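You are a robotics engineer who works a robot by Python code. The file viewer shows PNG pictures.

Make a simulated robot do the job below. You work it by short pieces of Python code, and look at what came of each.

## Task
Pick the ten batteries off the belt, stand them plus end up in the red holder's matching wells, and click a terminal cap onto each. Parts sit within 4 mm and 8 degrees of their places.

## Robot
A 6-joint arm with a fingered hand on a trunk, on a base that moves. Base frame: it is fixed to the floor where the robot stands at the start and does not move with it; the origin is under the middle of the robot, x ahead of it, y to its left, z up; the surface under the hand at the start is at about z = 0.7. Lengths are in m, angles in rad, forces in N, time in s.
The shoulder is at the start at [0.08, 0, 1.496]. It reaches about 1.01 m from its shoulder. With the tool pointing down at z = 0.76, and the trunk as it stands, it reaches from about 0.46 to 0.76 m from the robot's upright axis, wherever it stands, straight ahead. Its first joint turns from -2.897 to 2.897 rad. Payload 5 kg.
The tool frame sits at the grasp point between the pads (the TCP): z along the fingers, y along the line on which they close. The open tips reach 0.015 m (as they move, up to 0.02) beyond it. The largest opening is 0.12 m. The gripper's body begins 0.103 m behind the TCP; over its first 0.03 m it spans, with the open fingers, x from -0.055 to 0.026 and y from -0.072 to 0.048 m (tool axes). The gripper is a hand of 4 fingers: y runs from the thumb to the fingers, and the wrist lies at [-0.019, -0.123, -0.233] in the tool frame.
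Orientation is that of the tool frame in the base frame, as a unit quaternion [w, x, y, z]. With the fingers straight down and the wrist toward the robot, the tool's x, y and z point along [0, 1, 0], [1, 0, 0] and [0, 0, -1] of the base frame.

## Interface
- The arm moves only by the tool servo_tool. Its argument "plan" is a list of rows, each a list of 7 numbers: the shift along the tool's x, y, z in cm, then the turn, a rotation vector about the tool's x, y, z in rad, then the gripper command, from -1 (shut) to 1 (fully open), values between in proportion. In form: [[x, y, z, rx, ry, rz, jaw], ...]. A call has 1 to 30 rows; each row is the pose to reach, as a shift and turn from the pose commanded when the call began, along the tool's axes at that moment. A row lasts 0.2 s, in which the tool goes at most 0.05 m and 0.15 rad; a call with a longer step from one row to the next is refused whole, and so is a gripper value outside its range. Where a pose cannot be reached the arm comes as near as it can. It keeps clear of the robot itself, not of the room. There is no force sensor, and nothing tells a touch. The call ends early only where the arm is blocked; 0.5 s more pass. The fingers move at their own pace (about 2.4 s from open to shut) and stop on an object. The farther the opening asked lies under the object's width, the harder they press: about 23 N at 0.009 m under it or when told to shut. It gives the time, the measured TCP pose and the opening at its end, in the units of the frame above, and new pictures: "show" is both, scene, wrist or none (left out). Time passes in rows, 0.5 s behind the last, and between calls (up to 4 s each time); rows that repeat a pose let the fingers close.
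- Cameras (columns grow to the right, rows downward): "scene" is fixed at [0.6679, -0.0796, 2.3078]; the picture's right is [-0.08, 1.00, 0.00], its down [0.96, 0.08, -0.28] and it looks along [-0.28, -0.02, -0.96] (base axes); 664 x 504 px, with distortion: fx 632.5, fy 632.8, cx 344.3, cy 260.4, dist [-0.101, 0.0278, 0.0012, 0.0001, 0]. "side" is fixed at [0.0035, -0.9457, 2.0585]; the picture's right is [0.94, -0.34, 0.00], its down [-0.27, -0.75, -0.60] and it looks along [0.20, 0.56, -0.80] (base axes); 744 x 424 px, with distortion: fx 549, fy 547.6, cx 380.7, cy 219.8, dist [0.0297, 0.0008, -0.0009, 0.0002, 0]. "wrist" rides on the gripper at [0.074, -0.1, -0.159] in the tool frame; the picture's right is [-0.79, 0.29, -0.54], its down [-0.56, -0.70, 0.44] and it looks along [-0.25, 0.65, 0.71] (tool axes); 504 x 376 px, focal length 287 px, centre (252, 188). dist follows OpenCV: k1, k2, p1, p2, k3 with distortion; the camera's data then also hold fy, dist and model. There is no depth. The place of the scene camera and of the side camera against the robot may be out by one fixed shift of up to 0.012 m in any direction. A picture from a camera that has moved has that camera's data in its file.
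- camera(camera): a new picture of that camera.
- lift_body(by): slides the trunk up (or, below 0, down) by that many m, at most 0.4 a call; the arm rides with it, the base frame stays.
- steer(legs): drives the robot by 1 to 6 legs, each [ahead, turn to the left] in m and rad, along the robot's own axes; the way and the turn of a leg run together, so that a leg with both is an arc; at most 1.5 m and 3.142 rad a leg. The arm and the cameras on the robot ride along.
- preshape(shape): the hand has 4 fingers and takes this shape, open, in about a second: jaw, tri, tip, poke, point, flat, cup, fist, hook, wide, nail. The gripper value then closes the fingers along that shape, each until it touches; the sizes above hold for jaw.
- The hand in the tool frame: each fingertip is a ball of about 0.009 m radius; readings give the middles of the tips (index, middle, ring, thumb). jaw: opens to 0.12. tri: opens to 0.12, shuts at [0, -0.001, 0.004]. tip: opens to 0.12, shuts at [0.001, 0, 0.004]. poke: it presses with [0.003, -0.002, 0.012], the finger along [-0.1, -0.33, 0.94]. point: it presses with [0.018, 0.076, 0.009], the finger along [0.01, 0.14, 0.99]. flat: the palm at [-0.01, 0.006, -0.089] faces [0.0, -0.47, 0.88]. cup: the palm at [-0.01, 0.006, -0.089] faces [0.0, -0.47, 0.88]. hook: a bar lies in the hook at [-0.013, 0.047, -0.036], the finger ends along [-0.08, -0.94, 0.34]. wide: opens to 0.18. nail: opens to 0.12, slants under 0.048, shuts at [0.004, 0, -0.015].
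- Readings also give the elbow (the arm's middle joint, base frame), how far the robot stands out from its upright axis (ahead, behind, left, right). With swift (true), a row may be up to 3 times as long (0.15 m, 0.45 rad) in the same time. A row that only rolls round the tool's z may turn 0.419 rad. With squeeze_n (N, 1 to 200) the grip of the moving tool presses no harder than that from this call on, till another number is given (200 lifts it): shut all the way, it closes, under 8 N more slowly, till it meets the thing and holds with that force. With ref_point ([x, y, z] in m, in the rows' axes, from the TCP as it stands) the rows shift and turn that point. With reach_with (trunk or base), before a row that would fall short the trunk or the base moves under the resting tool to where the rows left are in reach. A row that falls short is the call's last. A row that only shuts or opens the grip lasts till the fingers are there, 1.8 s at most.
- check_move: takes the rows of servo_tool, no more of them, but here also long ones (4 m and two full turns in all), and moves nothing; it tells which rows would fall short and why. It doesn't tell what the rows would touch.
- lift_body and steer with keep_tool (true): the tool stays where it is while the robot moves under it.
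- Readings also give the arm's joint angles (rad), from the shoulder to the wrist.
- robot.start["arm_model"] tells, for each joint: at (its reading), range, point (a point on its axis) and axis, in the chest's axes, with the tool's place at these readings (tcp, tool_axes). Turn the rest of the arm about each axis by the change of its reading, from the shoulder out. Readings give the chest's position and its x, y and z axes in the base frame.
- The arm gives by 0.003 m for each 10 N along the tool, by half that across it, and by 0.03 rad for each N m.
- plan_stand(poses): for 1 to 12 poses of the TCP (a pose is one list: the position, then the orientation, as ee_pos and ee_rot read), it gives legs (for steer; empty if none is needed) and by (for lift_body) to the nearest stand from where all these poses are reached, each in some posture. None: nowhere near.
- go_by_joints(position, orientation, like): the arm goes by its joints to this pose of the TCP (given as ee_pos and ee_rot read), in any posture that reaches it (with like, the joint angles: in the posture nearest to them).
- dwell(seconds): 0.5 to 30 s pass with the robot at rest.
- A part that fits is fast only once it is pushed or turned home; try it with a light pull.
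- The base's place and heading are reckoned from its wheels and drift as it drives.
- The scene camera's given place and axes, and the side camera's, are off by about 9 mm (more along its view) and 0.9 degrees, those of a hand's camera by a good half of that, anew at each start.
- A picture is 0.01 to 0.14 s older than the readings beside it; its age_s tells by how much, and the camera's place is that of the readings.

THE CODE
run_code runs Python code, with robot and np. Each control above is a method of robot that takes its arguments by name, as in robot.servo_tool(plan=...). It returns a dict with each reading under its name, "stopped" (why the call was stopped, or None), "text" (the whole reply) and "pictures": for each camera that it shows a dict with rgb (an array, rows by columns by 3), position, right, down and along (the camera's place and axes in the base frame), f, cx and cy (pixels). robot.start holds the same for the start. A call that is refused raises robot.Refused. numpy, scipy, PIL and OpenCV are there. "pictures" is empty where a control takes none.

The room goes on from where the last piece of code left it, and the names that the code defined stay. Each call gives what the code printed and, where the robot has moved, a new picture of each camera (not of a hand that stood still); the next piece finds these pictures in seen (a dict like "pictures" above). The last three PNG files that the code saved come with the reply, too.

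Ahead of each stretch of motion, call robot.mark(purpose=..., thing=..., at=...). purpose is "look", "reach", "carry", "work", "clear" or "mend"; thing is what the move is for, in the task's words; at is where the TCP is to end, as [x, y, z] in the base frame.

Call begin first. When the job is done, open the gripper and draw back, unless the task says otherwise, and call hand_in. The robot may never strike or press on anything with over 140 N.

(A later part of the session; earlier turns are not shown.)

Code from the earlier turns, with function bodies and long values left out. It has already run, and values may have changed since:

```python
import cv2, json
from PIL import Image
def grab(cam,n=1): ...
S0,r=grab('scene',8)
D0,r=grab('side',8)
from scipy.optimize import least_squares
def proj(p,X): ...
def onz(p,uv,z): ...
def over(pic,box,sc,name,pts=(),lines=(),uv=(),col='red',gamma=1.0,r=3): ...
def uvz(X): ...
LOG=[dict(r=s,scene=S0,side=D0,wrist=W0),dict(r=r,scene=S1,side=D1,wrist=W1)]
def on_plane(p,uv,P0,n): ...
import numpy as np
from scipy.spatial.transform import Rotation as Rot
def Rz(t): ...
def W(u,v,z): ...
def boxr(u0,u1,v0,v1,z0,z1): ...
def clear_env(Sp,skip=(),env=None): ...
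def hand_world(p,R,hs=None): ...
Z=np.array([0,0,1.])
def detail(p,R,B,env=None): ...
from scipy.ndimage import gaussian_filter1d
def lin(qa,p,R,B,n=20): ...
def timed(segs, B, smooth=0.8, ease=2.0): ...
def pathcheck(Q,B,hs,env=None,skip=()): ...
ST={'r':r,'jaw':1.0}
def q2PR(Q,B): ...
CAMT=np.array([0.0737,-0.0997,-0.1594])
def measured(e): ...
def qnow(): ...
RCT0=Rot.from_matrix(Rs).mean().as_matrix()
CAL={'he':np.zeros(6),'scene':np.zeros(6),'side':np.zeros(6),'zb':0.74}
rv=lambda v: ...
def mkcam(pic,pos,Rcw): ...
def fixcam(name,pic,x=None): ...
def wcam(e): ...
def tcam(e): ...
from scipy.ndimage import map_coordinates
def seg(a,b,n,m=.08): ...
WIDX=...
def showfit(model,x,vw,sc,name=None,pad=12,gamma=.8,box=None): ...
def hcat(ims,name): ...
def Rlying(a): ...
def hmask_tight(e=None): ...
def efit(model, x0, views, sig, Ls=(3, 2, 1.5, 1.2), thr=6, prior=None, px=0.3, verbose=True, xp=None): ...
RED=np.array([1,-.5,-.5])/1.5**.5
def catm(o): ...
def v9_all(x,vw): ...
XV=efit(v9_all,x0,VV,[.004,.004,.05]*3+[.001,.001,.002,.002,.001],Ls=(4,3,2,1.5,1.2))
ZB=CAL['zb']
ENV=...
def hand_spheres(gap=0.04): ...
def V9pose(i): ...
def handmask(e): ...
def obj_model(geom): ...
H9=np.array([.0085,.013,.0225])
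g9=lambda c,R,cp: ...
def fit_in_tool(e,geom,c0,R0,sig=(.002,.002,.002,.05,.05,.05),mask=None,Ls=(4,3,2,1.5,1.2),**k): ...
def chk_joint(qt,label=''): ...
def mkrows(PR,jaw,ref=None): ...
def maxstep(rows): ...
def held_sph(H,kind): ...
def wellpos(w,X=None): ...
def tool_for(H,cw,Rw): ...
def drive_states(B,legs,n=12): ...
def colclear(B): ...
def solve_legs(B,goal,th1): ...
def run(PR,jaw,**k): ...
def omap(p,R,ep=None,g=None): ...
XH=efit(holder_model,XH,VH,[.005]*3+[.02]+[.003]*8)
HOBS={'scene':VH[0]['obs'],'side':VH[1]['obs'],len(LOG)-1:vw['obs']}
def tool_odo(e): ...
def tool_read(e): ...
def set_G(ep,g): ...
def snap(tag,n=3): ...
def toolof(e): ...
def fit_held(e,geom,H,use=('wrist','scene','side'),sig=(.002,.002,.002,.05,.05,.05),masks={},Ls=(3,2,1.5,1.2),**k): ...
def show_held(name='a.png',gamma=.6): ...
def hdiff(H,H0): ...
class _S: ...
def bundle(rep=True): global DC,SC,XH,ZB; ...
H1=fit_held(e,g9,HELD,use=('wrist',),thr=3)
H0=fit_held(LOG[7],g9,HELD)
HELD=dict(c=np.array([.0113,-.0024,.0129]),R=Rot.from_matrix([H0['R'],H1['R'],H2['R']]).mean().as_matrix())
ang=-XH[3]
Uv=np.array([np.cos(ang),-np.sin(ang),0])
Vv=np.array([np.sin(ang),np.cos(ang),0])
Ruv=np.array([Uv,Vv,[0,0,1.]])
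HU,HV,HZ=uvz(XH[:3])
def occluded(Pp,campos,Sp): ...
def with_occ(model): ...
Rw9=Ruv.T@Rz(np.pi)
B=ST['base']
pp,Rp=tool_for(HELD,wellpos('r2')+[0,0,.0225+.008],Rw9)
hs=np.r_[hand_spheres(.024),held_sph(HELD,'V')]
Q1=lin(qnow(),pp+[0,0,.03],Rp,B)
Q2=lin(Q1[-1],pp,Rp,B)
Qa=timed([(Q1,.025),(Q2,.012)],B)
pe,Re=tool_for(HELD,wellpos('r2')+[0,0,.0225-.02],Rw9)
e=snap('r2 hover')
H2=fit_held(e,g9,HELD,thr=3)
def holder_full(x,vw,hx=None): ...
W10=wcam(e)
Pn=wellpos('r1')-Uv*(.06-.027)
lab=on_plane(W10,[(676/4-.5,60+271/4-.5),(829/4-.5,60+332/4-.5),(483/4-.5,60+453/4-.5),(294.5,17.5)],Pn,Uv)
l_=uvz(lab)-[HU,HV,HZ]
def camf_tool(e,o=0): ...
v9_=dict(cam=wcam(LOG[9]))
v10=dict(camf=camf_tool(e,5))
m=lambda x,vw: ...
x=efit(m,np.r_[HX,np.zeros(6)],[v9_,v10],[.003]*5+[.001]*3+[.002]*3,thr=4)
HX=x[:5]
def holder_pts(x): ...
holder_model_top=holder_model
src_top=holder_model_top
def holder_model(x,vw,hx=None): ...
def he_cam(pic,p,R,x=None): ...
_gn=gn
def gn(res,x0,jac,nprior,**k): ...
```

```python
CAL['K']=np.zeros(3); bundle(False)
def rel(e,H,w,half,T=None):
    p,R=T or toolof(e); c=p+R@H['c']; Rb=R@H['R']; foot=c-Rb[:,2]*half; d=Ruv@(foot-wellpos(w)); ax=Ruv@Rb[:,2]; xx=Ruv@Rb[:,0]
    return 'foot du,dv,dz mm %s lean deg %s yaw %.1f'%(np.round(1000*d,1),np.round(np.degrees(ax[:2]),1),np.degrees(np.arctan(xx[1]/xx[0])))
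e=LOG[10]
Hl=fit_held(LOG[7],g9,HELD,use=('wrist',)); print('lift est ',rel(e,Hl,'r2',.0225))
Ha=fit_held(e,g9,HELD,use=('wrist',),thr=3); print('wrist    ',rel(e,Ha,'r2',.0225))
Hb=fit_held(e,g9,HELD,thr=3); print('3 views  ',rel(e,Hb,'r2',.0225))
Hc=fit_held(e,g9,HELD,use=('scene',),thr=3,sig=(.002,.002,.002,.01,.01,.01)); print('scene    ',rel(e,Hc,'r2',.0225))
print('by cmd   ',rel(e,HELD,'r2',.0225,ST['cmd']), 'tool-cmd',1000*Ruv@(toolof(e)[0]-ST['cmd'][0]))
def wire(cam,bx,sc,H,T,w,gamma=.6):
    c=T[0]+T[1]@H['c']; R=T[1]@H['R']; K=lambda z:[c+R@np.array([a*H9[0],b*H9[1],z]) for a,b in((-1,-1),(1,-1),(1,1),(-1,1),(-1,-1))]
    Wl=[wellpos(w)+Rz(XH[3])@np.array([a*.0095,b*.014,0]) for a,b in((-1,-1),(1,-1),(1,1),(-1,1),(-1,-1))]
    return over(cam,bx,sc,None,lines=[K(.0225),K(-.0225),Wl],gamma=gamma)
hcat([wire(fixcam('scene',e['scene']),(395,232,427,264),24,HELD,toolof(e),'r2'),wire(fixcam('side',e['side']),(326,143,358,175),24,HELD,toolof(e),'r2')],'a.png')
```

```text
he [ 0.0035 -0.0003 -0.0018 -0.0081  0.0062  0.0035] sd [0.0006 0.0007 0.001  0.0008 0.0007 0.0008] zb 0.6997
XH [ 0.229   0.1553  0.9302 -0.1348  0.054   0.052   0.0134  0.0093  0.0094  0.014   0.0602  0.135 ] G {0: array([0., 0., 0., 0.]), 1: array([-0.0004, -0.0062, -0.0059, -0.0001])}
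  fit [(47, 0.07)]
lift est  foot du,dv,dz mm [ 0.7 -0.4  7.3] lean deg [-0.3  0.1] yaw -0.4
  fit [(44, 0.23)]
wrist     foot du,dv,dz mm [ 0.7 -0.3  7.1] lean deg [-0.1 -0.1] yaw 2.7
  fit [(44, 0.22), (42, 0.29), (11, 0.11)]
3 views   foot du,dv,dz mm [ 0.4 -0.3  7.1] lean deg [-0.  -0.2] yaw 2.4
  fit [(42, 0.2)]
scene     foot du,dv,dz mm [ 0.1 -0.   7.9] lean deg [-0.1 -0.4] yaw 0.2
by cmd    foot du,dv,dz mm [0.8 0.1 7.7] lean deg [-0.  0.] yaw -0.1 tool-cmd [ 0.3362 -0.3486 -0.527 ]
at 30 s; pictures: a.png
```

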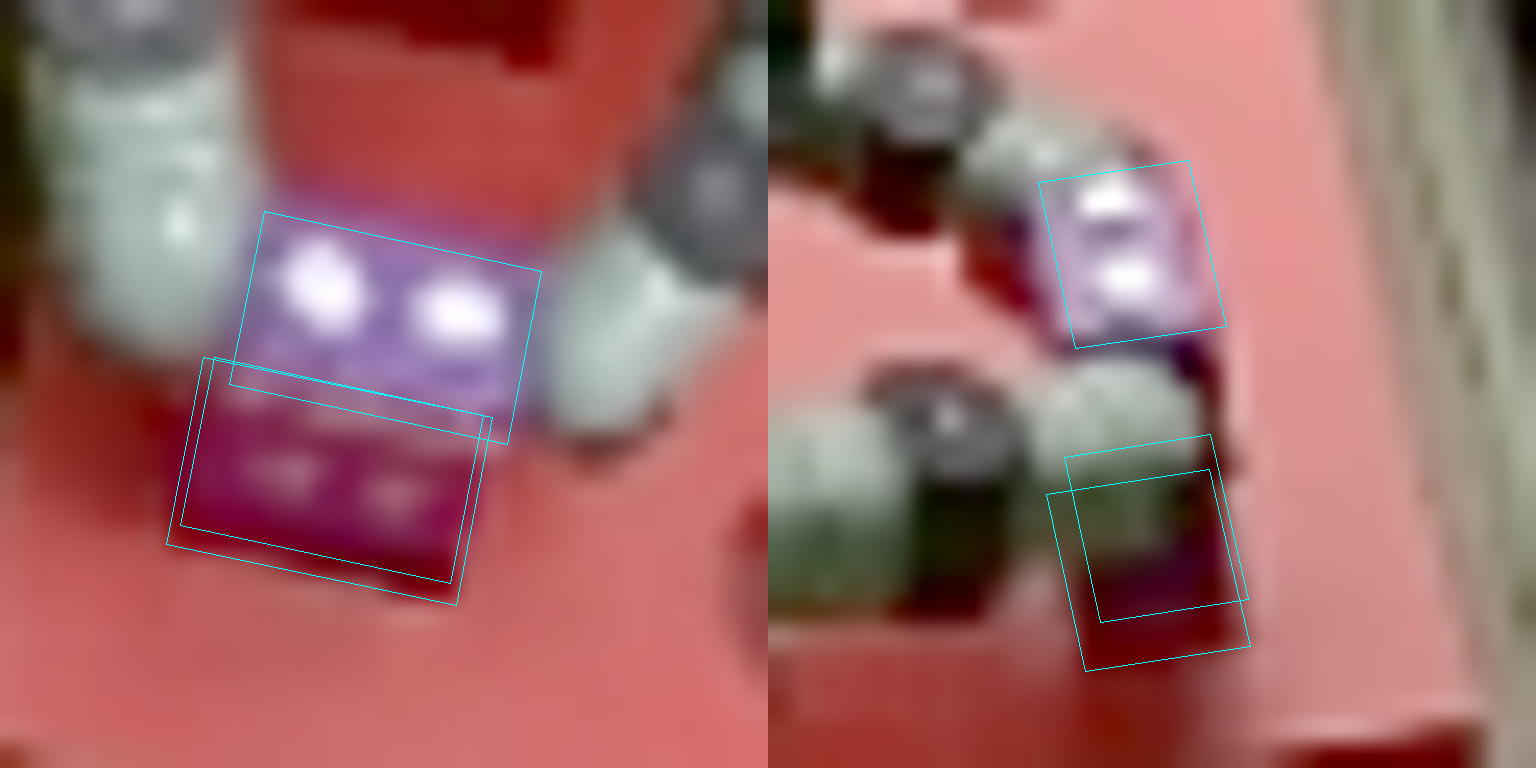

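```python
HELD=Hl
def shift(du,dv,dzs,jaw=None,**k):
    p,R=ST['cmd']; PR=[(p+W(du,dv,dz),R) for dz in dzs]
    return run(PR,ST['jaw'] if jaw is None else jaw,**k)
def locate(e,occ=None,show=None,add=True,Ls=(3,2,1.5,1.2),skip=()):
    e.pop('tool',None); vw=dict(camf=camf_tool(e,0),occ=occ,skip=skip); T=toolof(e)
    m=with_occ(lambda x,vw:holder_model(XH,vw))
    x=efit(m,np.zeros(6),[vw],[.0008]*3+[.0018]*3,thr=4,Ls=Ls,px=.45,verbose=False); e['tool']=(T[0]+x[:3],rv(x[3:])@T[1])
    print('  locate n',len(vw['obs'][0]),'corr mm',np.round(1000*Ruv@x[:3],1),np.round(1000*x[3:],1),'sd',np.round(1000*efit.sd[:3],2),'tool-cmd',np.round(1000*Ruv@(e['tool'][0]-e['cmd'][0]),1))
    if add and len(vw['obs'][0])>60: HOBS[e['i']]=vw['obs']
    if show: showfit(m,x,vw,3,show,gamma=.6)
shift(-.0003,.00025,[-.002,-.006,-.010,-.0125]); e=snap('r2 in 5')
locate(e); Ha=fit_held(e,g9,HELD,use=('wrist',),thr=3); print(hdiff(Ha,HELD),rel(e,Ha,'r2',.0225))
over(e['wrist'],(130,170,320,330),6,'a.png',gamma=.6)
```

```text
t 31.0 stop None pos [0.2321 0.06   0.9655] gap 0.0191 q [-1.82 -0.42  0.    1.93 -1.3  -1.16  0.15] chest [-0.0498 -0.2279  1.508 ] tips [[0.0011, 0.0154, 0.0048], [-0.0011, -0.0226, 0.0042]]
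 err mm [-2.3 -0.2  2.6] deg [ 0.07 -0.22  0.21]
  locate n 286 corr mm [ 0.8  0.7 -0.1] [ 0.6  2.4 -1.4] sd [0.11 0.08 0.05] tool-cmd [-0.5 -0.4  2.4]
  fit [(33, 0.24)]
c [ 0.0082 -0.0017  0.0132] d_mm [-3.2  0.8  1. ] d_deg [-1.3  1.3  0.3] foot du,dv,dz mm [1.  0.9 0.4] lean deg [ 1.  -0.8] yaw 0.8
at 31 s; pictures: scene, wrist, side, a.png
```

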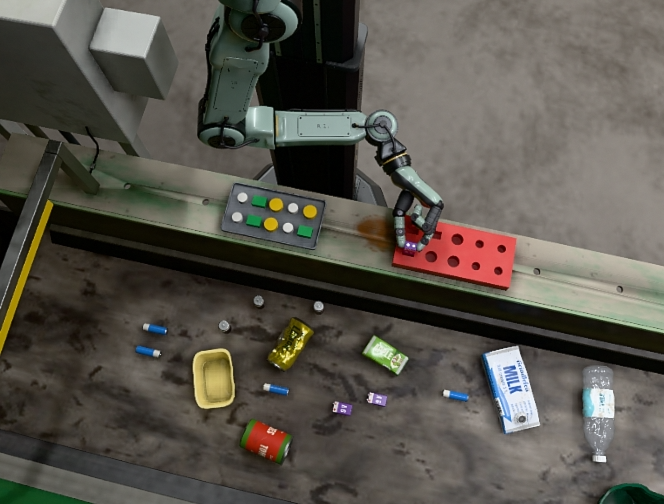

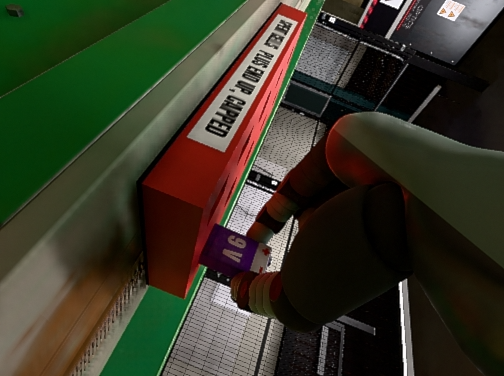

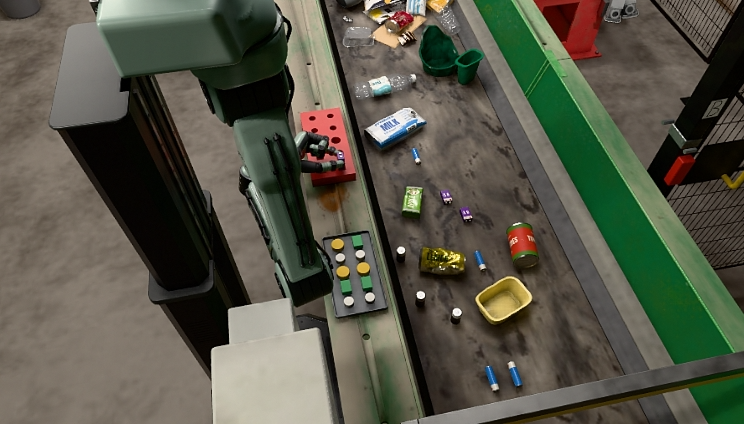

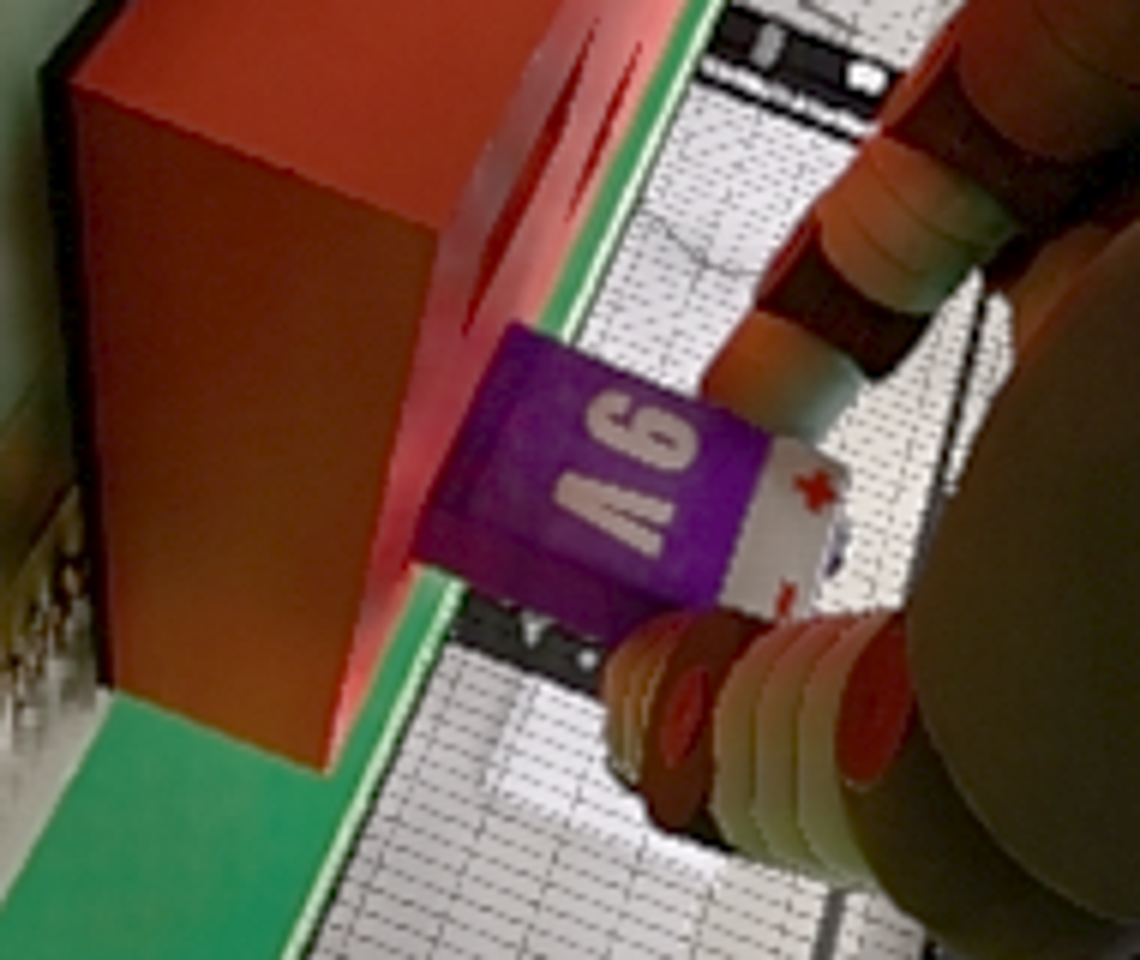

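```python
e=LOG[-1]; T=toolof(e)
for c in ('scene','side','wrist'):
    e[c]=grab(c,10)[0]; e[c].pop('stack')
def wl(w): return [wellpos(w)+Rz(XH[3])@np.array([a*.0095,b*.014,0]) for a,b in((-1,-1),(1,-1),(1,1),(-1,1),(-1,-1))]
hcat([over(fixcam('scene',e['scene']),(397,237,425,265),26,None,lines=[wl('r2')],gamma=.6),over(fixcam('side',e['side']),(328,146,356,174),26,None,lines=[wl('r2')],gamma=.6)],'a.png')
hcat([over(wcam(e),(185,205,245,285),12,None,lines=[wl('r2')],gamma=.5),over(wcam(LOG[10]),(175,205,235,285),12,None,lines=[wl('r2')],gamma=.5)],'b.png')
```

```text
at 31 s; pictures: a.png, b.png
```

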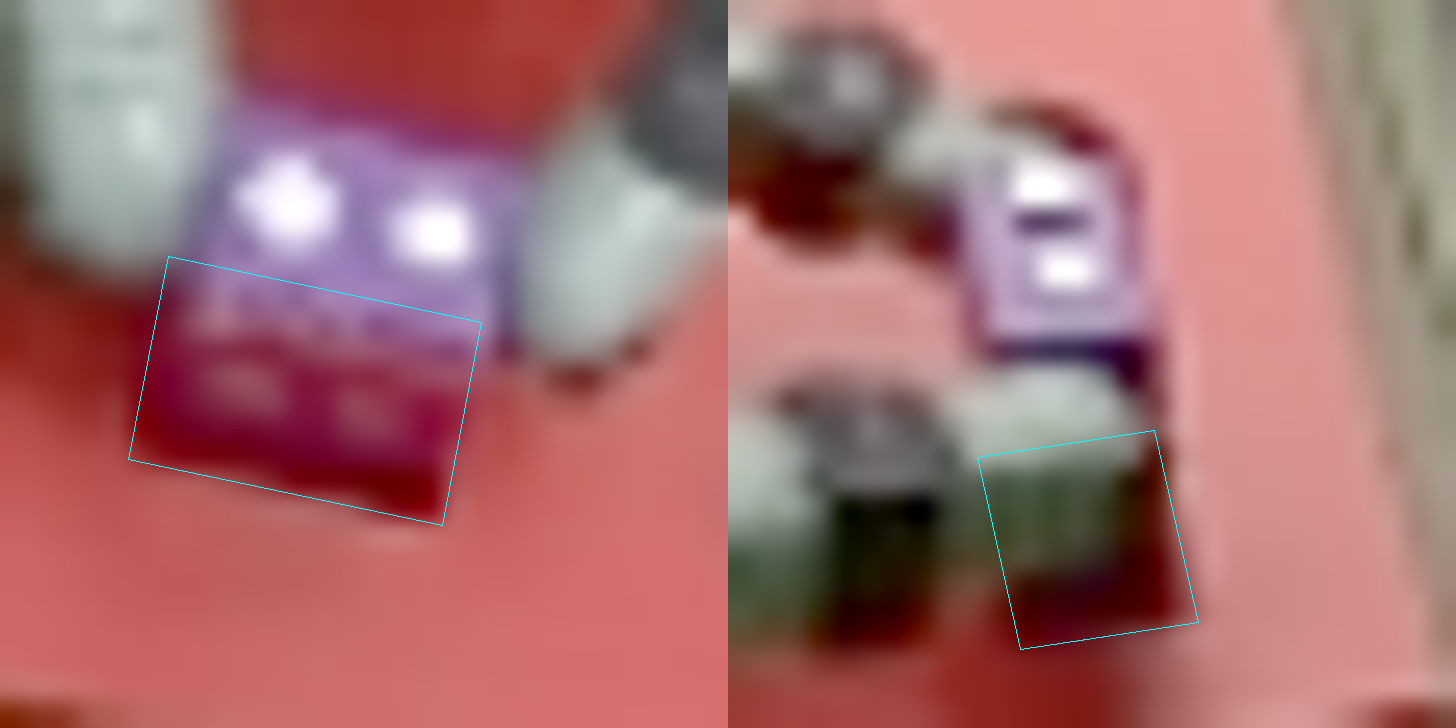

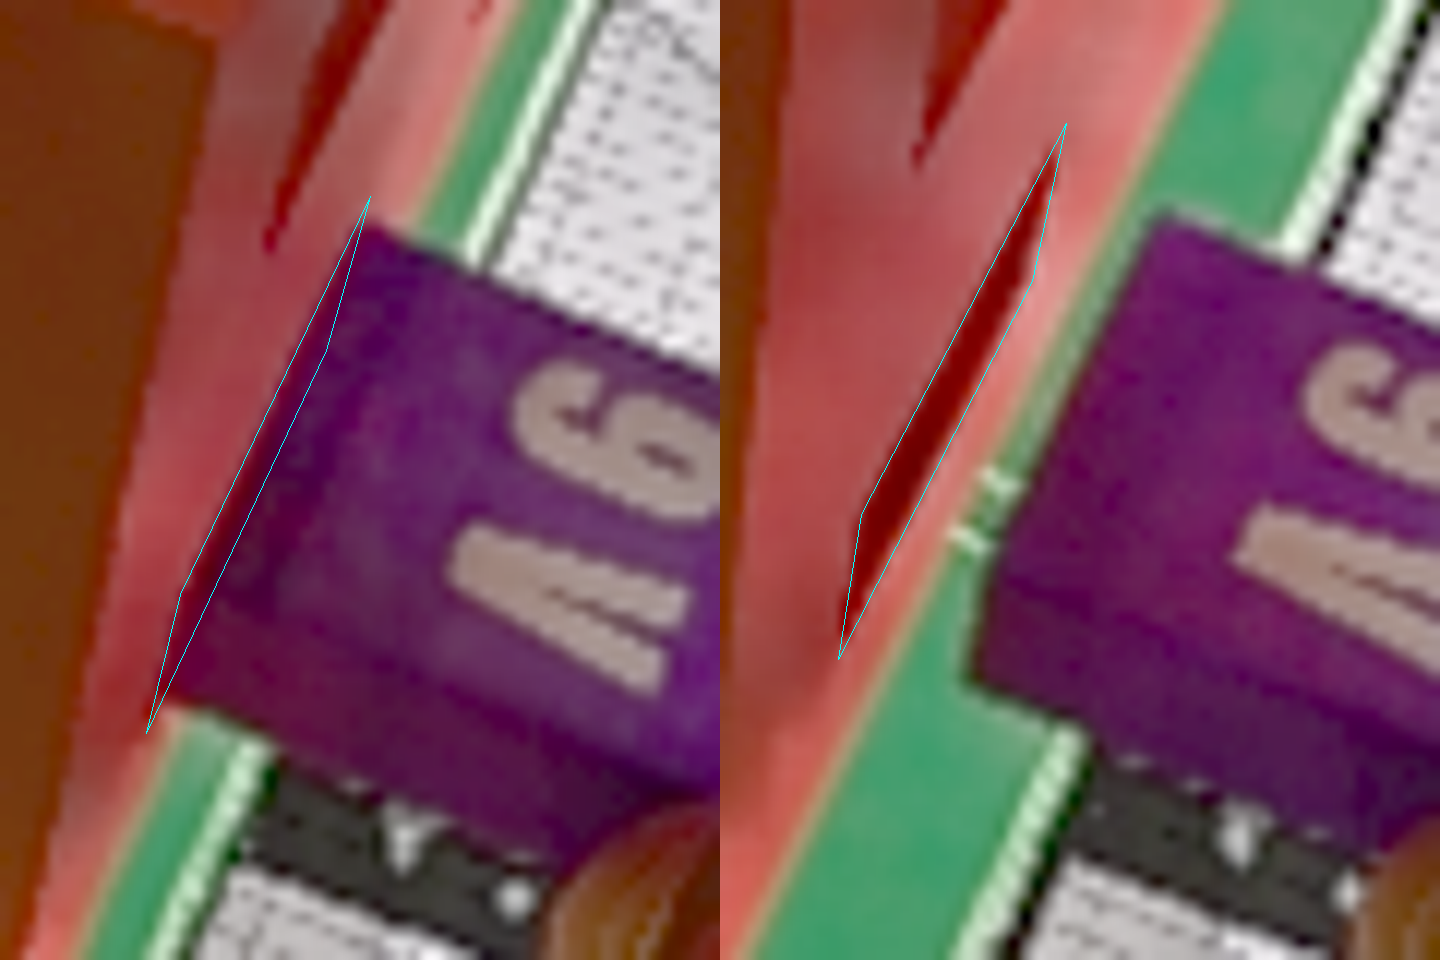

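```python
def blob(img,uv,rad=2.2,ch=1):
    g=img[...,ch].astype(float); yy,xx=np.mgrid[:g.shape[0],:g.shape[1]]; c=np.array(uv,float)
    for i in range(5):
        m=(xx-c[0])**2+(yy-c[1])**2<rad**2; lo=np.percentile(g[m],30); w=np.maximum(0,g-lo)*m; c=np.array([(w*xx).sum(),(w*yy).sum()])/w.sum()
    return c
for i in (9,10,11):
    e=LOG[i]; T=toolof(e); H=Ha if i==11 else HELD
    c=T[0]+T[1]@H['c']; R=T[1]@H['R']; tp_=np.array([c+R@[0,y,.0255] for y in (-.0064,.0064)])
    S_,D_=fixcam('scene',e['scene']),fixcam('side',e['side'])
    bs=[blob(S_['rgb'],w) for w in proj(S_,tp_)]; bd=[blob(D_['rgb'],w,1.7) for w in proj(D_,tp_)]
    print(i,'model',np.round(1000*(tp_-wellpos('r2'))@Ruv.T,1).tolist())
    print('   scene',np.round(1000*(onz(S_,bs,tp_[0,2])-wellpos('r2'))@Ruv.T,1).tolist(),'side',np.round(1000*(onz(D_,bd,tp_[0,2])-wellpos('r2'))@Ruv.T,1).tolist())
# has the holder moved?
for i in (9,11):
    e=LOG[i]; occ=hand_world(*toolof(e),np.r_[hand_spheres(.026),held_sph(HELD,'V')])+[0,0,0,.004]
    vs=[dict(cam=fixcam(c,e[c]),occ=occ,_top=True) for c in ('scene','side')]
    print(efit(with_occ(holder_model),XH,vs,[.002,.002,0,.02]+[0]*8,Ls=(2,1.5,1.2))[:4]-XH[:4])
e=LOG[11]
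def lum(pic):
    d=dict(pic); y=cv2.cvtColor(pic['rgb'],cv2.COLOR_RGB2GRAY); d['rgb']=np.dstack([y]*3); return d
def chan(pic,c):
    d=dict(pic); d['rgb']=np.dstack([pic['rgb'][...,c]]*3); return d
hcat([over(chan(fixcam('scene',e['scene']),c),(399,238,423,262),22,None,lines=[wl('r2')],gamma=.6) for c in (0,1,2)],'a.png')
hcat([over(chan(fixcam('side',e['side']),c),(330,147,354,171),22,None,lines=[wl('r2')],gamma=.6) for c in (0,1,2)],'b.png')
```

```text
9 model [[-4.6, 4.4, 146.7], [-4.5, -8.4, 146.8]]
   scene [[-4.4, 4.6, 146.7], [-4.5, -8.0, 146.7]] side [[-4.0, 4.0, 146.7], [-3.8, -8.0, 146.7]]
10 model [[0.4, 6.1, 55.3], [0.3, -6.7, 55.3]]
   scene [[-0.6, 6.1, 55.3], [-0.4, -6.6, 55.3]] side [[-0.1, 5.9, 55.3], [-0.1, -6.7, 55.3]]
11 model [[1.8, 6.7, 48.5], [2.0, -6.1, 48.3]]
   scene [[-0.7, 5.8, 48.5], [-0.7, -6.5, 48.5]] side [[-0.5, 5.6, 48.5], [-0.2, -6.4, 48.5]]
  fit [(340, 0.08), (244, 0.07)]
[-0.     -0.      0.      0.0001]
  fit [(285, 0.07), (218, 0.07)]
[ 0.  0.  0. -0.]
at 31 s; pictures: a.png, b.png
```

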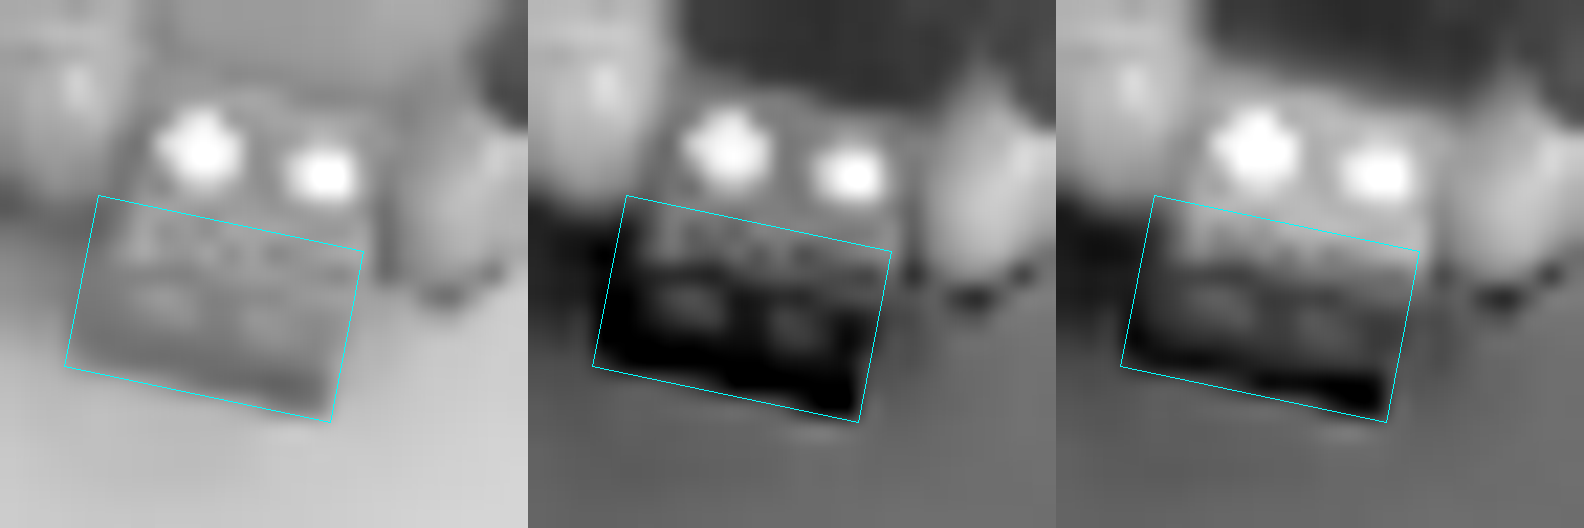

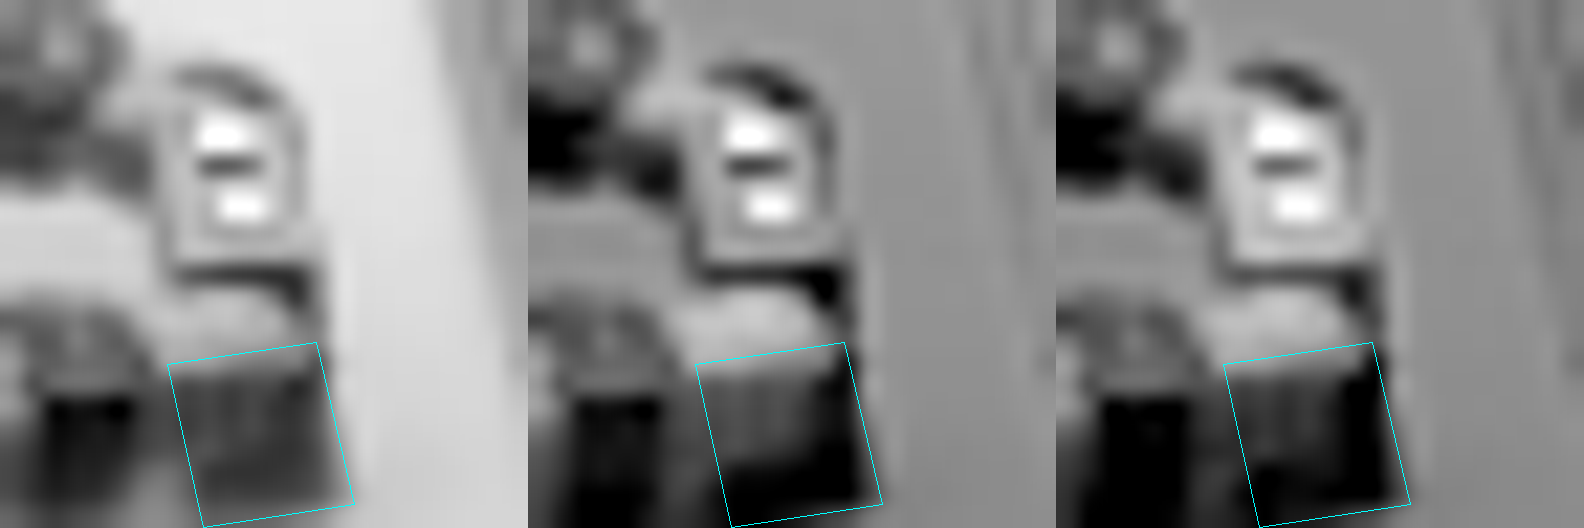

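```python
HOBS.pop(11,None); LOG[11]['contact']=True
robot.mark(purpose='mend',thing='9 V battery',at=list(map(float,ST['cmd'][0]+[0,0,-.014])))
p,R=ST['cmd']; run([(p+W(0,0,.004),R),(p+W(.0004,.0002,.0075),R),(p+W(.0008,.0003,.0075),R)],-1); e=snap('r2 hover2',6)
locate(e)
Ha=fit_held(e,g9,Ha,use=('wrist',),thr=3); print(hdiff(Ha,HELD),rel(e,Ha,'r2',.0225))
def terminals(e,H,w):
    T=toolof(e); c=T[0]+T[1]@H['c']; R=T[1]@H['R']; tp_=np.array([c+R@[0,y,.0255] for y in (-.0064,.0064)])
    S_,D_=fixcam('scene',e['scene']),fixcam('side',e['side'])
    bs=[blob(S_['rgb'],w_) for w_ in proj(S_,tp_)]; bd=[blob(D_['rgb'],w_,1.7) for w_ in proj(D_,tp_)]
    f=lambda X:np.round(1000*(X-wellpos(w))@Ruv.T,1).tolist()
    print('  terminals model',f(tp_),'scene',f(onz(S_,bs,tp_[0,2])),'side',f(onz(D_,bd,tp_[0,2])))
terminals(e,Ha,'r2')
hcat([over(chan(fixcam('scene',e['scene']),2),(399,238,423,262),22,None,lines=[wl('r2')],gamma=.6),over(chan(fixcam('side',e['side']),0),(330,147,354,171),22,None,lines=[wl('r2')],gamma=.6),over(wcam(e),(185,210,240,280),8,None,lines=[wl('r2')],gamma=.5)],'a.png')
```

```text
t 31.8 stop None pos [0.233  0.0604 0.9699] gap 0.0184 q [-1.81 -0.42  0.    1.95 -1.29 -1.16  0.13] chest [-0.0495 -0.2274  1.5078] tips [[0.0026, 0.0172, 0.0045], [0.0018, -0.0226, 0.0039]]
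 err mm [-2.3  0.  -0.5] deg [-0.18 -0.11  0.16]
  locate n 284 corr mm [ 0.5  0.1 -0.7] [ 0.9  2.1 -1.4] sd [0.11 0.08 0.05] tool-cmd [-0.6 -0.3 -0.5]
  fit [(39, 0.21)]
c [0.0094 0.0002 0.015 ] d_mm [-2.   2.7  2.8] d_deg [-2.8  2.   3.5] foot du,dv,dz mm [2.7 4.5 3.2] lean deg [ 1.8 -4.1] yaw 1.2
  terminals model [[4.1, 7.5, 51.5], [4.4, -5.3, 50.6]] scene [[-0.2, 5.4, 51.5], [-0.4, -7.4, 51.5]] side [[-0.5, 5.3, 51.5], [-0.5, -8.2, 51.5]]
at 32 s; pictures: scene, wrist, side, a.png
```

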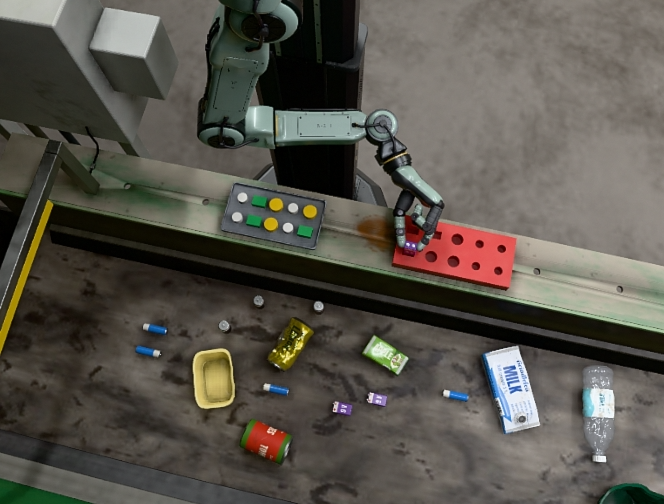

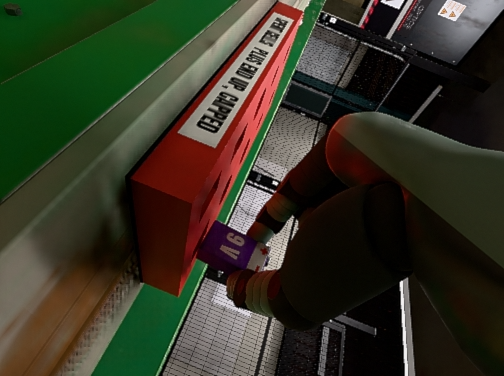

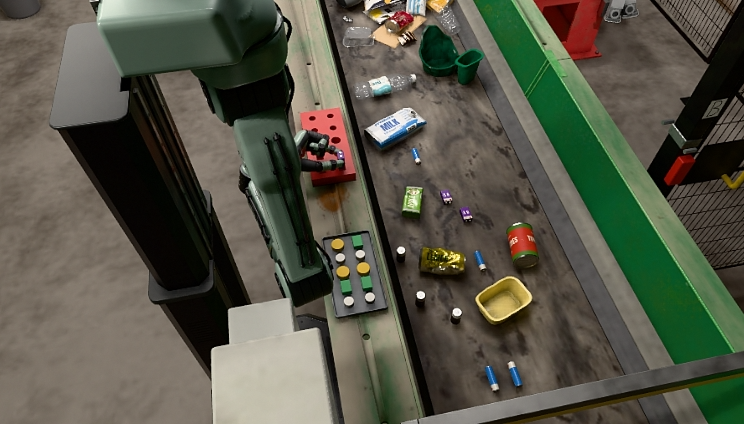

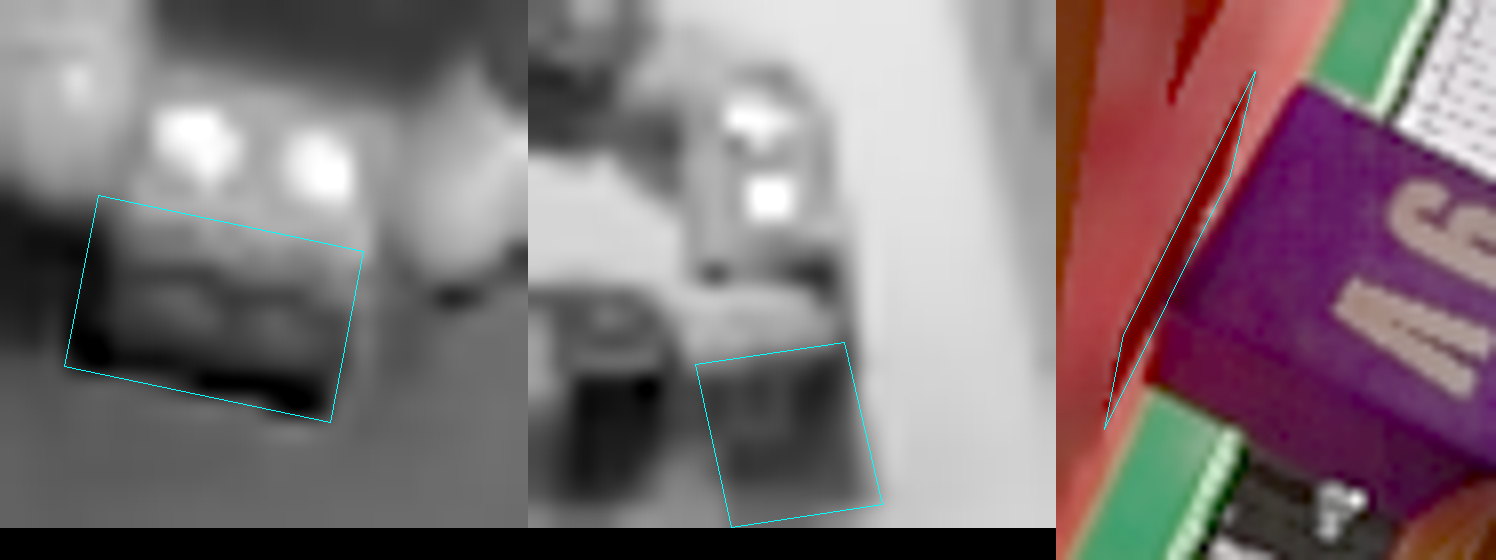

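```python
LUM=np.array([.299,.587,.114])
def edge_find(img,w,n,L,w_t=1.0,col=None):
    ss=np.arange(-np.ceil(L)-2,np.ceil(L)+2.01,.25); t=np.c_[-n[:,1],n[:,0]]; acc=0
    for o in (-w_t,0,w_t):
        Pp=w[:,None,:]+ss[None,:,None]*n[:,None,:]+o*t[:,None,:]
        acc=acc+np.stack([map_coordinates(img[...,c],[Pp[...,1],Pp[...,0]],order=1,mode='nearest') for c in range(3)],-1)
    pr=gaussian_filter1d(acc/3,1.6,axis=1); g=np.gradient(pr,.25,axis=1)
    m=np.linalg.norm(g,axis=2) if col is None else np.maximum(0,np.einsum('ijk,ik->ij',g,col))
    mw=m*np.exp(-.5*(ss/(L*1.2))**2)*(np.abs(ss)<=L+.01)
    k=np.clip(mw.argmax(1),5,len(ss)-6); ar=np.arange(len(w))
    def cen(m,k):
        for it in range(2):
            idx=k[:,None]+np.arange(-2,3)[None]; k=np.clip(k+m[ar[:,None],idx].argmax(1)-2,5,len(ss)-6)
        idx=k[:,None]+np.arange(-5,6)[None]; mm=m[ar[:,None],idx]; pk=m[ar,k]; ww=np.maximum(0,mm-.5*pk[:,None])
        return (ww*ss[idx]).sum(1)/(ww.sum(1)+1e-9),pk,k
    off,pk,k2=cen(m,k); ok=np.abs(off)<=L+.3
    if edge_find.lum:
        gl=g@LUM; sg=np.sign(gl[ar,k2]+1e-9); ol,pl,_=cen(np.maximum(0,gl*sg[:,None]),k2)
        use=(pl>7)&(np.abs(ol-off)<1.0); off=np.where(use,ol,off); pk=np.where(use,np.maximum(pk,pl),pk*.7)
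    return off,pk*ok
edge_find.lum=True
def fit_v9(e,H,T=None,show='a.png',sig=(.003,.003,.003,.06,.06,.06),clip=None,views=('wrist',)):
    T=T or toolof(e); S_,D_=fixcam('scene',e['scene']),fixcam('side',e['side'])
    tl=np.array([[0,y,.0255] for y in (-.0064,.0064)])
    tp_=T[0]+(H['c']+tl@H['R'].T)@T[1].T
    bs=np.array([blob(S_['rgb'],w_) for w_ in proj(S_,tp_)]); bd=np.array([blob(D_['rgb'],w_,1.7) for w_ in proj(D_,tp_)])
    def pr(x):
        tp=T[0]+(x[:3]+tl@(rv(x[3:])@H['R']).T)@T[1].T
        return np.r_[(proj(S_,tp)-bs).ravel()/.10,(proj(D_,tp)-bd).ravel()/.14]
    Hn=fit_held(e,g9,H,use=views,thr=3,prior=pr,sig=sig,px=.4); print('  blob res',np.round(pr(fit_held.last[1]),1))
    if show: show_held(show)
    return Hn
for i in (7,9,10):
    Hx=fit_held(LOG[i],g9,HELD,use=('wrist',),thr=3); print(i,'wrist only',hdiff(Hx,HELD))
for i in (9,10):
    Hx=fit_v9(LOG[i],HELD,show=None); print(i,hdiff(Hx,HELD),rel(LOG[i],Hx,'r2',.0225))
e=LOG[12]; H0=dict(c=HELD['c']+[-.0015,0,0],R=rv([0,0,.05])@HELD['R'])
Hx=fit_held(e,g9,H0,use=('wrist',),thr=3); print('wrist only',hdiff(Hx,HELD),rel(e,Hx,'r2',.0225))
Hx=fit_v9(e,H0); print(hdiff(Hx,HELD),rel(e,Hx,'r2',.0225),efit.sd)
showfit(*fit_held.last[:2],fit_held.last[2][0],13,'a.png',gamma=.55)
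```

```text
fit [(47, 0.25)]
7 wrist only c [ 0.012  -0.0033  0.0108] d_mm [ 0.6 -0.8 -1.4] d_deg [-2.4  0.5 -1.1]
  fit [(48, 0.31)]
9 wrist only c [ 0.0119 -0.0029  0.0116] d_mm [ 0.4 -0.4 -0.6] d_deg [1.8 0.1 1.3]
  fit [(45, 0.27)]
10 wrist only c [ 0.0121 -0.0035  0.0109] d_mm [ 0.7 -1.  -1.3] d_deg [-2.6  0.1 -0.8]
  fit [(48, 0.28)]
  blob res [-0.2  0.9 -1.2  0.8 -1.  -0.3 -1.3  1.2]
9 c [ 0.0118 -0.0025  0.0121] d_mm [ 0.4  0.  -0.1] d_deg [ 0.8  0.9 -0. ] foot du,dv,dz mm [-5.  -2.1 98.4] lean deg [0.8 0.4] yaw -0.3
  fit [(45, 0.37)]
  blob res [-0.8  0.9 -1.3  0.7 -1.1  0.7 -0.4  0.6]
10 c [ 0.012  -0.0029  0.0115] d_mm [ 0.6 -0.4 -0.7] d_deg [-1.3  0.1 -1.3] foot du,dv,dz mm [-0.2 -1.2  7. ] lean deg [-0.2  0.9] yaw 1.3
  fit [(33, 0.22)]
wrist only c [ 0.0098 -0.0004  0.0139] d_mm [-1.6  2.1  1.7] d_deg [-1.1  1.3  4.5] foot du,dv,dz mm [1.8 4.  3.3] lean deg [ 1.1 -4.5] yaw -0.8
  fit [(35, 0.35)]
  blob res [-0.  -0.6 -0.4  0.9  0.6 -1.  -0.8  0. ]
c [ 0.0101 -0.0013  0.0121] d_mm [-1.3  1.2 -0.1] d_deg [-0.  -1.5  6. ] foot du,dv,dz mm [1.1 3.5 3.6] lean deg [-1.9 -5.4] yaw -2.4 [0.0002 0.0002 0.0003 0.0189 0.0127 0.0109]
at 32 s; pictures: a.png
```

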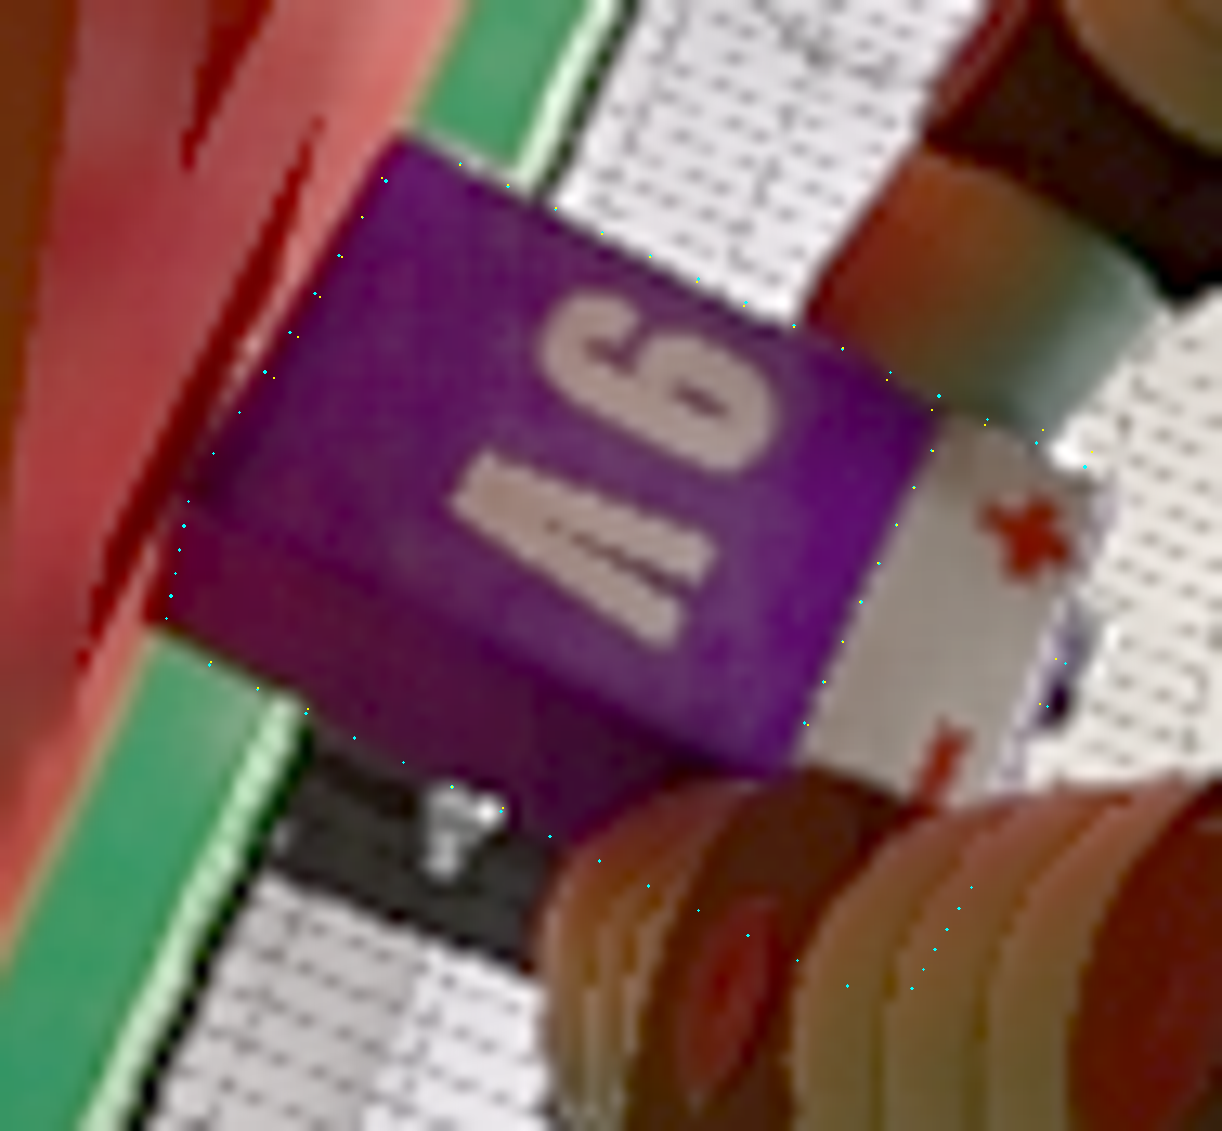

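```python
VV=[dict(cam=wcam(LOG[4]),mask=hmask_tight()),dict(cam=wcam(LOG[3])),dict(cam=wcam(LOG[5])),dict(cam=fixcam('scene',S0),w=.5,Lk=.6),dict(cam=fixcam('side',D0),w=.5,Lk=.6)]
for lm in (True,False):
    edge_find.lum=lm; x0=XV.copy(); x0[13]=0
    XV=efit(v9_all,x0,VV,[.004,.004,.05]*3+[.001,.001,.002,.002,.001],Ls=(3,2,1.5,1.2)); print(lm,XV)
def face_sample(cam,c,R,YZ,xf,img):
    X=c+np.c_[np.full(len(YZ),xf),YZ]@R.T; w=proj(cam,X)
    return map_coordinates(img,[w[:,1],w[:,0]],order=3,mode='nearest',prefilter=False)
from scipy.ndimage import spline_filter,gaussian_filter
def prepimg(cam,s_=.6): return spline_filter(gaussian_filter(cam['rgb'][...,1].astype(float),s_),3)
yy,zz=np.meshgrid(np.arange(-.0105,.01051,.0004),np.arange(-.013,.0205,.0004)); YZ=np.c_[yy.ravel(),zz.ravel()]
c5,R5=np.r_[XV[6:8],ZB+XV[9]+XV[13]],Rlying(XV[8]); W5=wcam(LOG[5])
TPL=face_sample(W5,c5,R5,YZ,XV[9],prepimg(W5)); XF=XV[9]
def tpl_res(cam,img,c,R,keep):
    v=face_sample(cam,c,R,YZ[keep],XF,img); t=TPL[keep]; y,z=YZ[keep].T*100
    A=np.c_[np.ones(len(t)),y,z,y*z,z*z,t,t*y,t*z]; co=np.linalg.lstsq(A,v,rcond=None)[0]
    return (v-A@co)/co[5]
def fit_tpl(e,H,T=None,blobs=False,sig=(.004,.004,.004,.1,.1,.1)):
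    T=T or toolof(e); cam=tcam(e); sig=np.array(sig); x=np.r_[H['c'],0,0,0]; xp=x.copy()
    X=H['c']+np.c_[np.full(len(YZ),XF),YZ]@H['R'].T; gap=np.linalg.norm(np.diff(np.array(e['r']['fingertips'])[[0,3]],axis=0))-.018
    keep=~occluded(X,cam['position'],hand_spheres(gap+.004)[:9]+[0,0,0,.002])
    if blobs:
        S_,D_=fixcam('scene',e['scene']),fixcam('side',e['side']); tl=np.array([[0,y,.0255] for y in (-.0064,.0064)]); tp_=T[0]+(H['c']+tl@H['R'].T)@T[1].T
        bs=np.array([blob(S_['rgb'],w_) for w_ in proj(S_,tp_)]); bd=np.array([blob(D_['rgb'],w_,1.7) for w_ in proj(D_,tp_)])
    for s_ in (2,1,.6):
        img=prepimg(cam,s_)
        def res(x):
            R=rv(x[3:])@H['R']; o=[tpl_res(cam,img,x[:3],R,keep)/40,(x-xp)/sig]
            if blobs:
                tp=T[0]+(x[:3]+tl@R.T)@T[1].T; o+=[(proj(S_,tp)-bs).ravel()/.12,(proj(D_,tp)-bd).ravel()/.16]
            return np.concatenate(o)
        sol=least_squares(res,x,x_scale=sig); x=sol.x
    sd=np.sqrt(np.diag(np.linalg.inv(sol.jac.T@sol.jac))); print('  tpl rms %.1f n %d sd'%(40*np.std(sol.fun[:keep.sum()]),keep.sum()),np.round(1000*sd[:3],2),np.round(np.degrees(sd[3:]),2),np.round(sol.fun[-8:],1) if blobs else '')
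    return dict(c=x[:3],R=rv(x[3:])@H['R'])
Image.fromarray(np.clip(TPL.reshape(yy.shape),0,255).astype(np.uint8)).resize((53*6,84*6)).save('a.png')
for i in (7,9,10,11,12):
    Hi=HELD if i<11 else (dict(c=HELD['c']+[-.003,0,0],R=HELD['R']) if i==11 else H0)
    Hx=fit_tpl(LOG[i],Hi); print(i,hdiff(Hx,HELD),rel(LOG[i],Hx,'r2',.0225))
    if i>7: terminals(LOG[i],Hx,'r2')
```

```text
fit [(163, 0.34), (104, 0.34), (170, 0.23), (123, 0.52), (150, 0.29)]
True [ 0.5903 -0.0728 -1.57    0.5614  0.0118 -1.5724  0.5278  0.1259 -3.1442  0.0088  0.0129  0.0223  0.0108  0.0002]
  fit [(164, 0.31), (103, 0.2), (167, 0.26), (122, 0.34), (145, 0.26)]
False [ 0.5905 -0.073  -1.5624  0.5614  0.0115 -1.5684  0.5278  0.1258 -3.1423  0.0085  0.013   0.0225  0.0111  0.0005]
  tpl rms 6.4 n 4386 sd [0.15 0.23 0.33] [0.31 0.38 0.2 ] 
7 c [ 0.0116 -0.0024  0.0124] d_mm [0.2 0.2 0.1] d_deg [ 1.  -0.4  0.1] foot du,dv,dz mm [ 315.6  116.9 -135.6] lean deg [-57.2   0.4] yaw -25.7
  tpl rms 11.2 n 4387 sd [0.13 0.2  0.29] [0.29 0.35 0.2 ] 
9 c [ 0.0121 -0.0028  0.0119] d_mm [ 0.7 -0.3 -0.3] d_deg [ 0.4 -0.6  0.5] foot du,dv,dz mm [-4.8 -2.2 98.2] lean deg [-0.7 -0.2] yaw -0.2
  terminals model [[-5.3, 4.0, 146.3], [-5.4, -8.8, 146.2]] scene [[-4.5, 4.6, 146.3], [-4.7, -8.0, 146.3]] side [[-4.0, 4.5, 146.3], [-3.8, -7.5, 146.3]]
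  tpl rms 13.4 n 4383 sd [0.13 0.21 0.3 ] [0.29 0.35 0.21] 
10 c [ 0.0119 -0.0026  0.0123] d_mm [ 0.4 -0.1  0. ] d_deg [ 0.7 -0.7  0.6] foot du,dv,dz mm [ 0.8 -0.4  6.9] lean deg [-1.1 -0.2] yaw -1.3
  terminals model [[0.1, 5.8, 54.9], [-0.2, -7.0, 54.8]] scene [[-0.8, 6.1, 54.9], [-0.5, -6.6, 54.9]] side [[-0.1, 6.3, 54.9], [-0.1, -6.3, 54.9]]
  tpl rms 13.1 n 4231 sd [0.16 0.24 0.35] [0.33 0.38 0.21] 
11 c [ 0.0094 -0.0025  0.0117] d_mm [-2.  -0.  -0.5] d_deg [0.6 2.6 0.2] foot du,dv,dz mm [-1.3 -0.2 -0.2] lean deg [ 2.2 -0. ] yaw -1.0
  terminals model [[0.7, 6.2, 47.8], [0.5, -6.6, 47.8]] scene [[-1.0, 5.8, 47.8], [-1.0, -6.5, 47.8]] side [[-0.4, 6.3, 47.8], [-0.1, -5.7, 47.8]]
  tpl rms 13.4 n 4327 sd [0.14 0.21 0.31] [0.29 0.33 0.2 ] 
12 c [ 0.0117 -0.0022  0.0112] d_mm [ 0.3  0.4 -1. ] d_deg [0.8 2.4 5.1] foot du,dv,dz mm [-1.8  2.3  2.4] lean deg [ 2.1 -4.5] yaw -2.7
  terminals model [[0.2, 4.9, 50.7], [-0.4, -7.8, 49.7]] scene [[-0.5, 5.4, 50.7], [-0.9, -7.4, 50.7]] side [[-0.4, 6.0, 50.7], [-0.4, -7.4, 50.7]]
at 32 s; pictures: a.png
```

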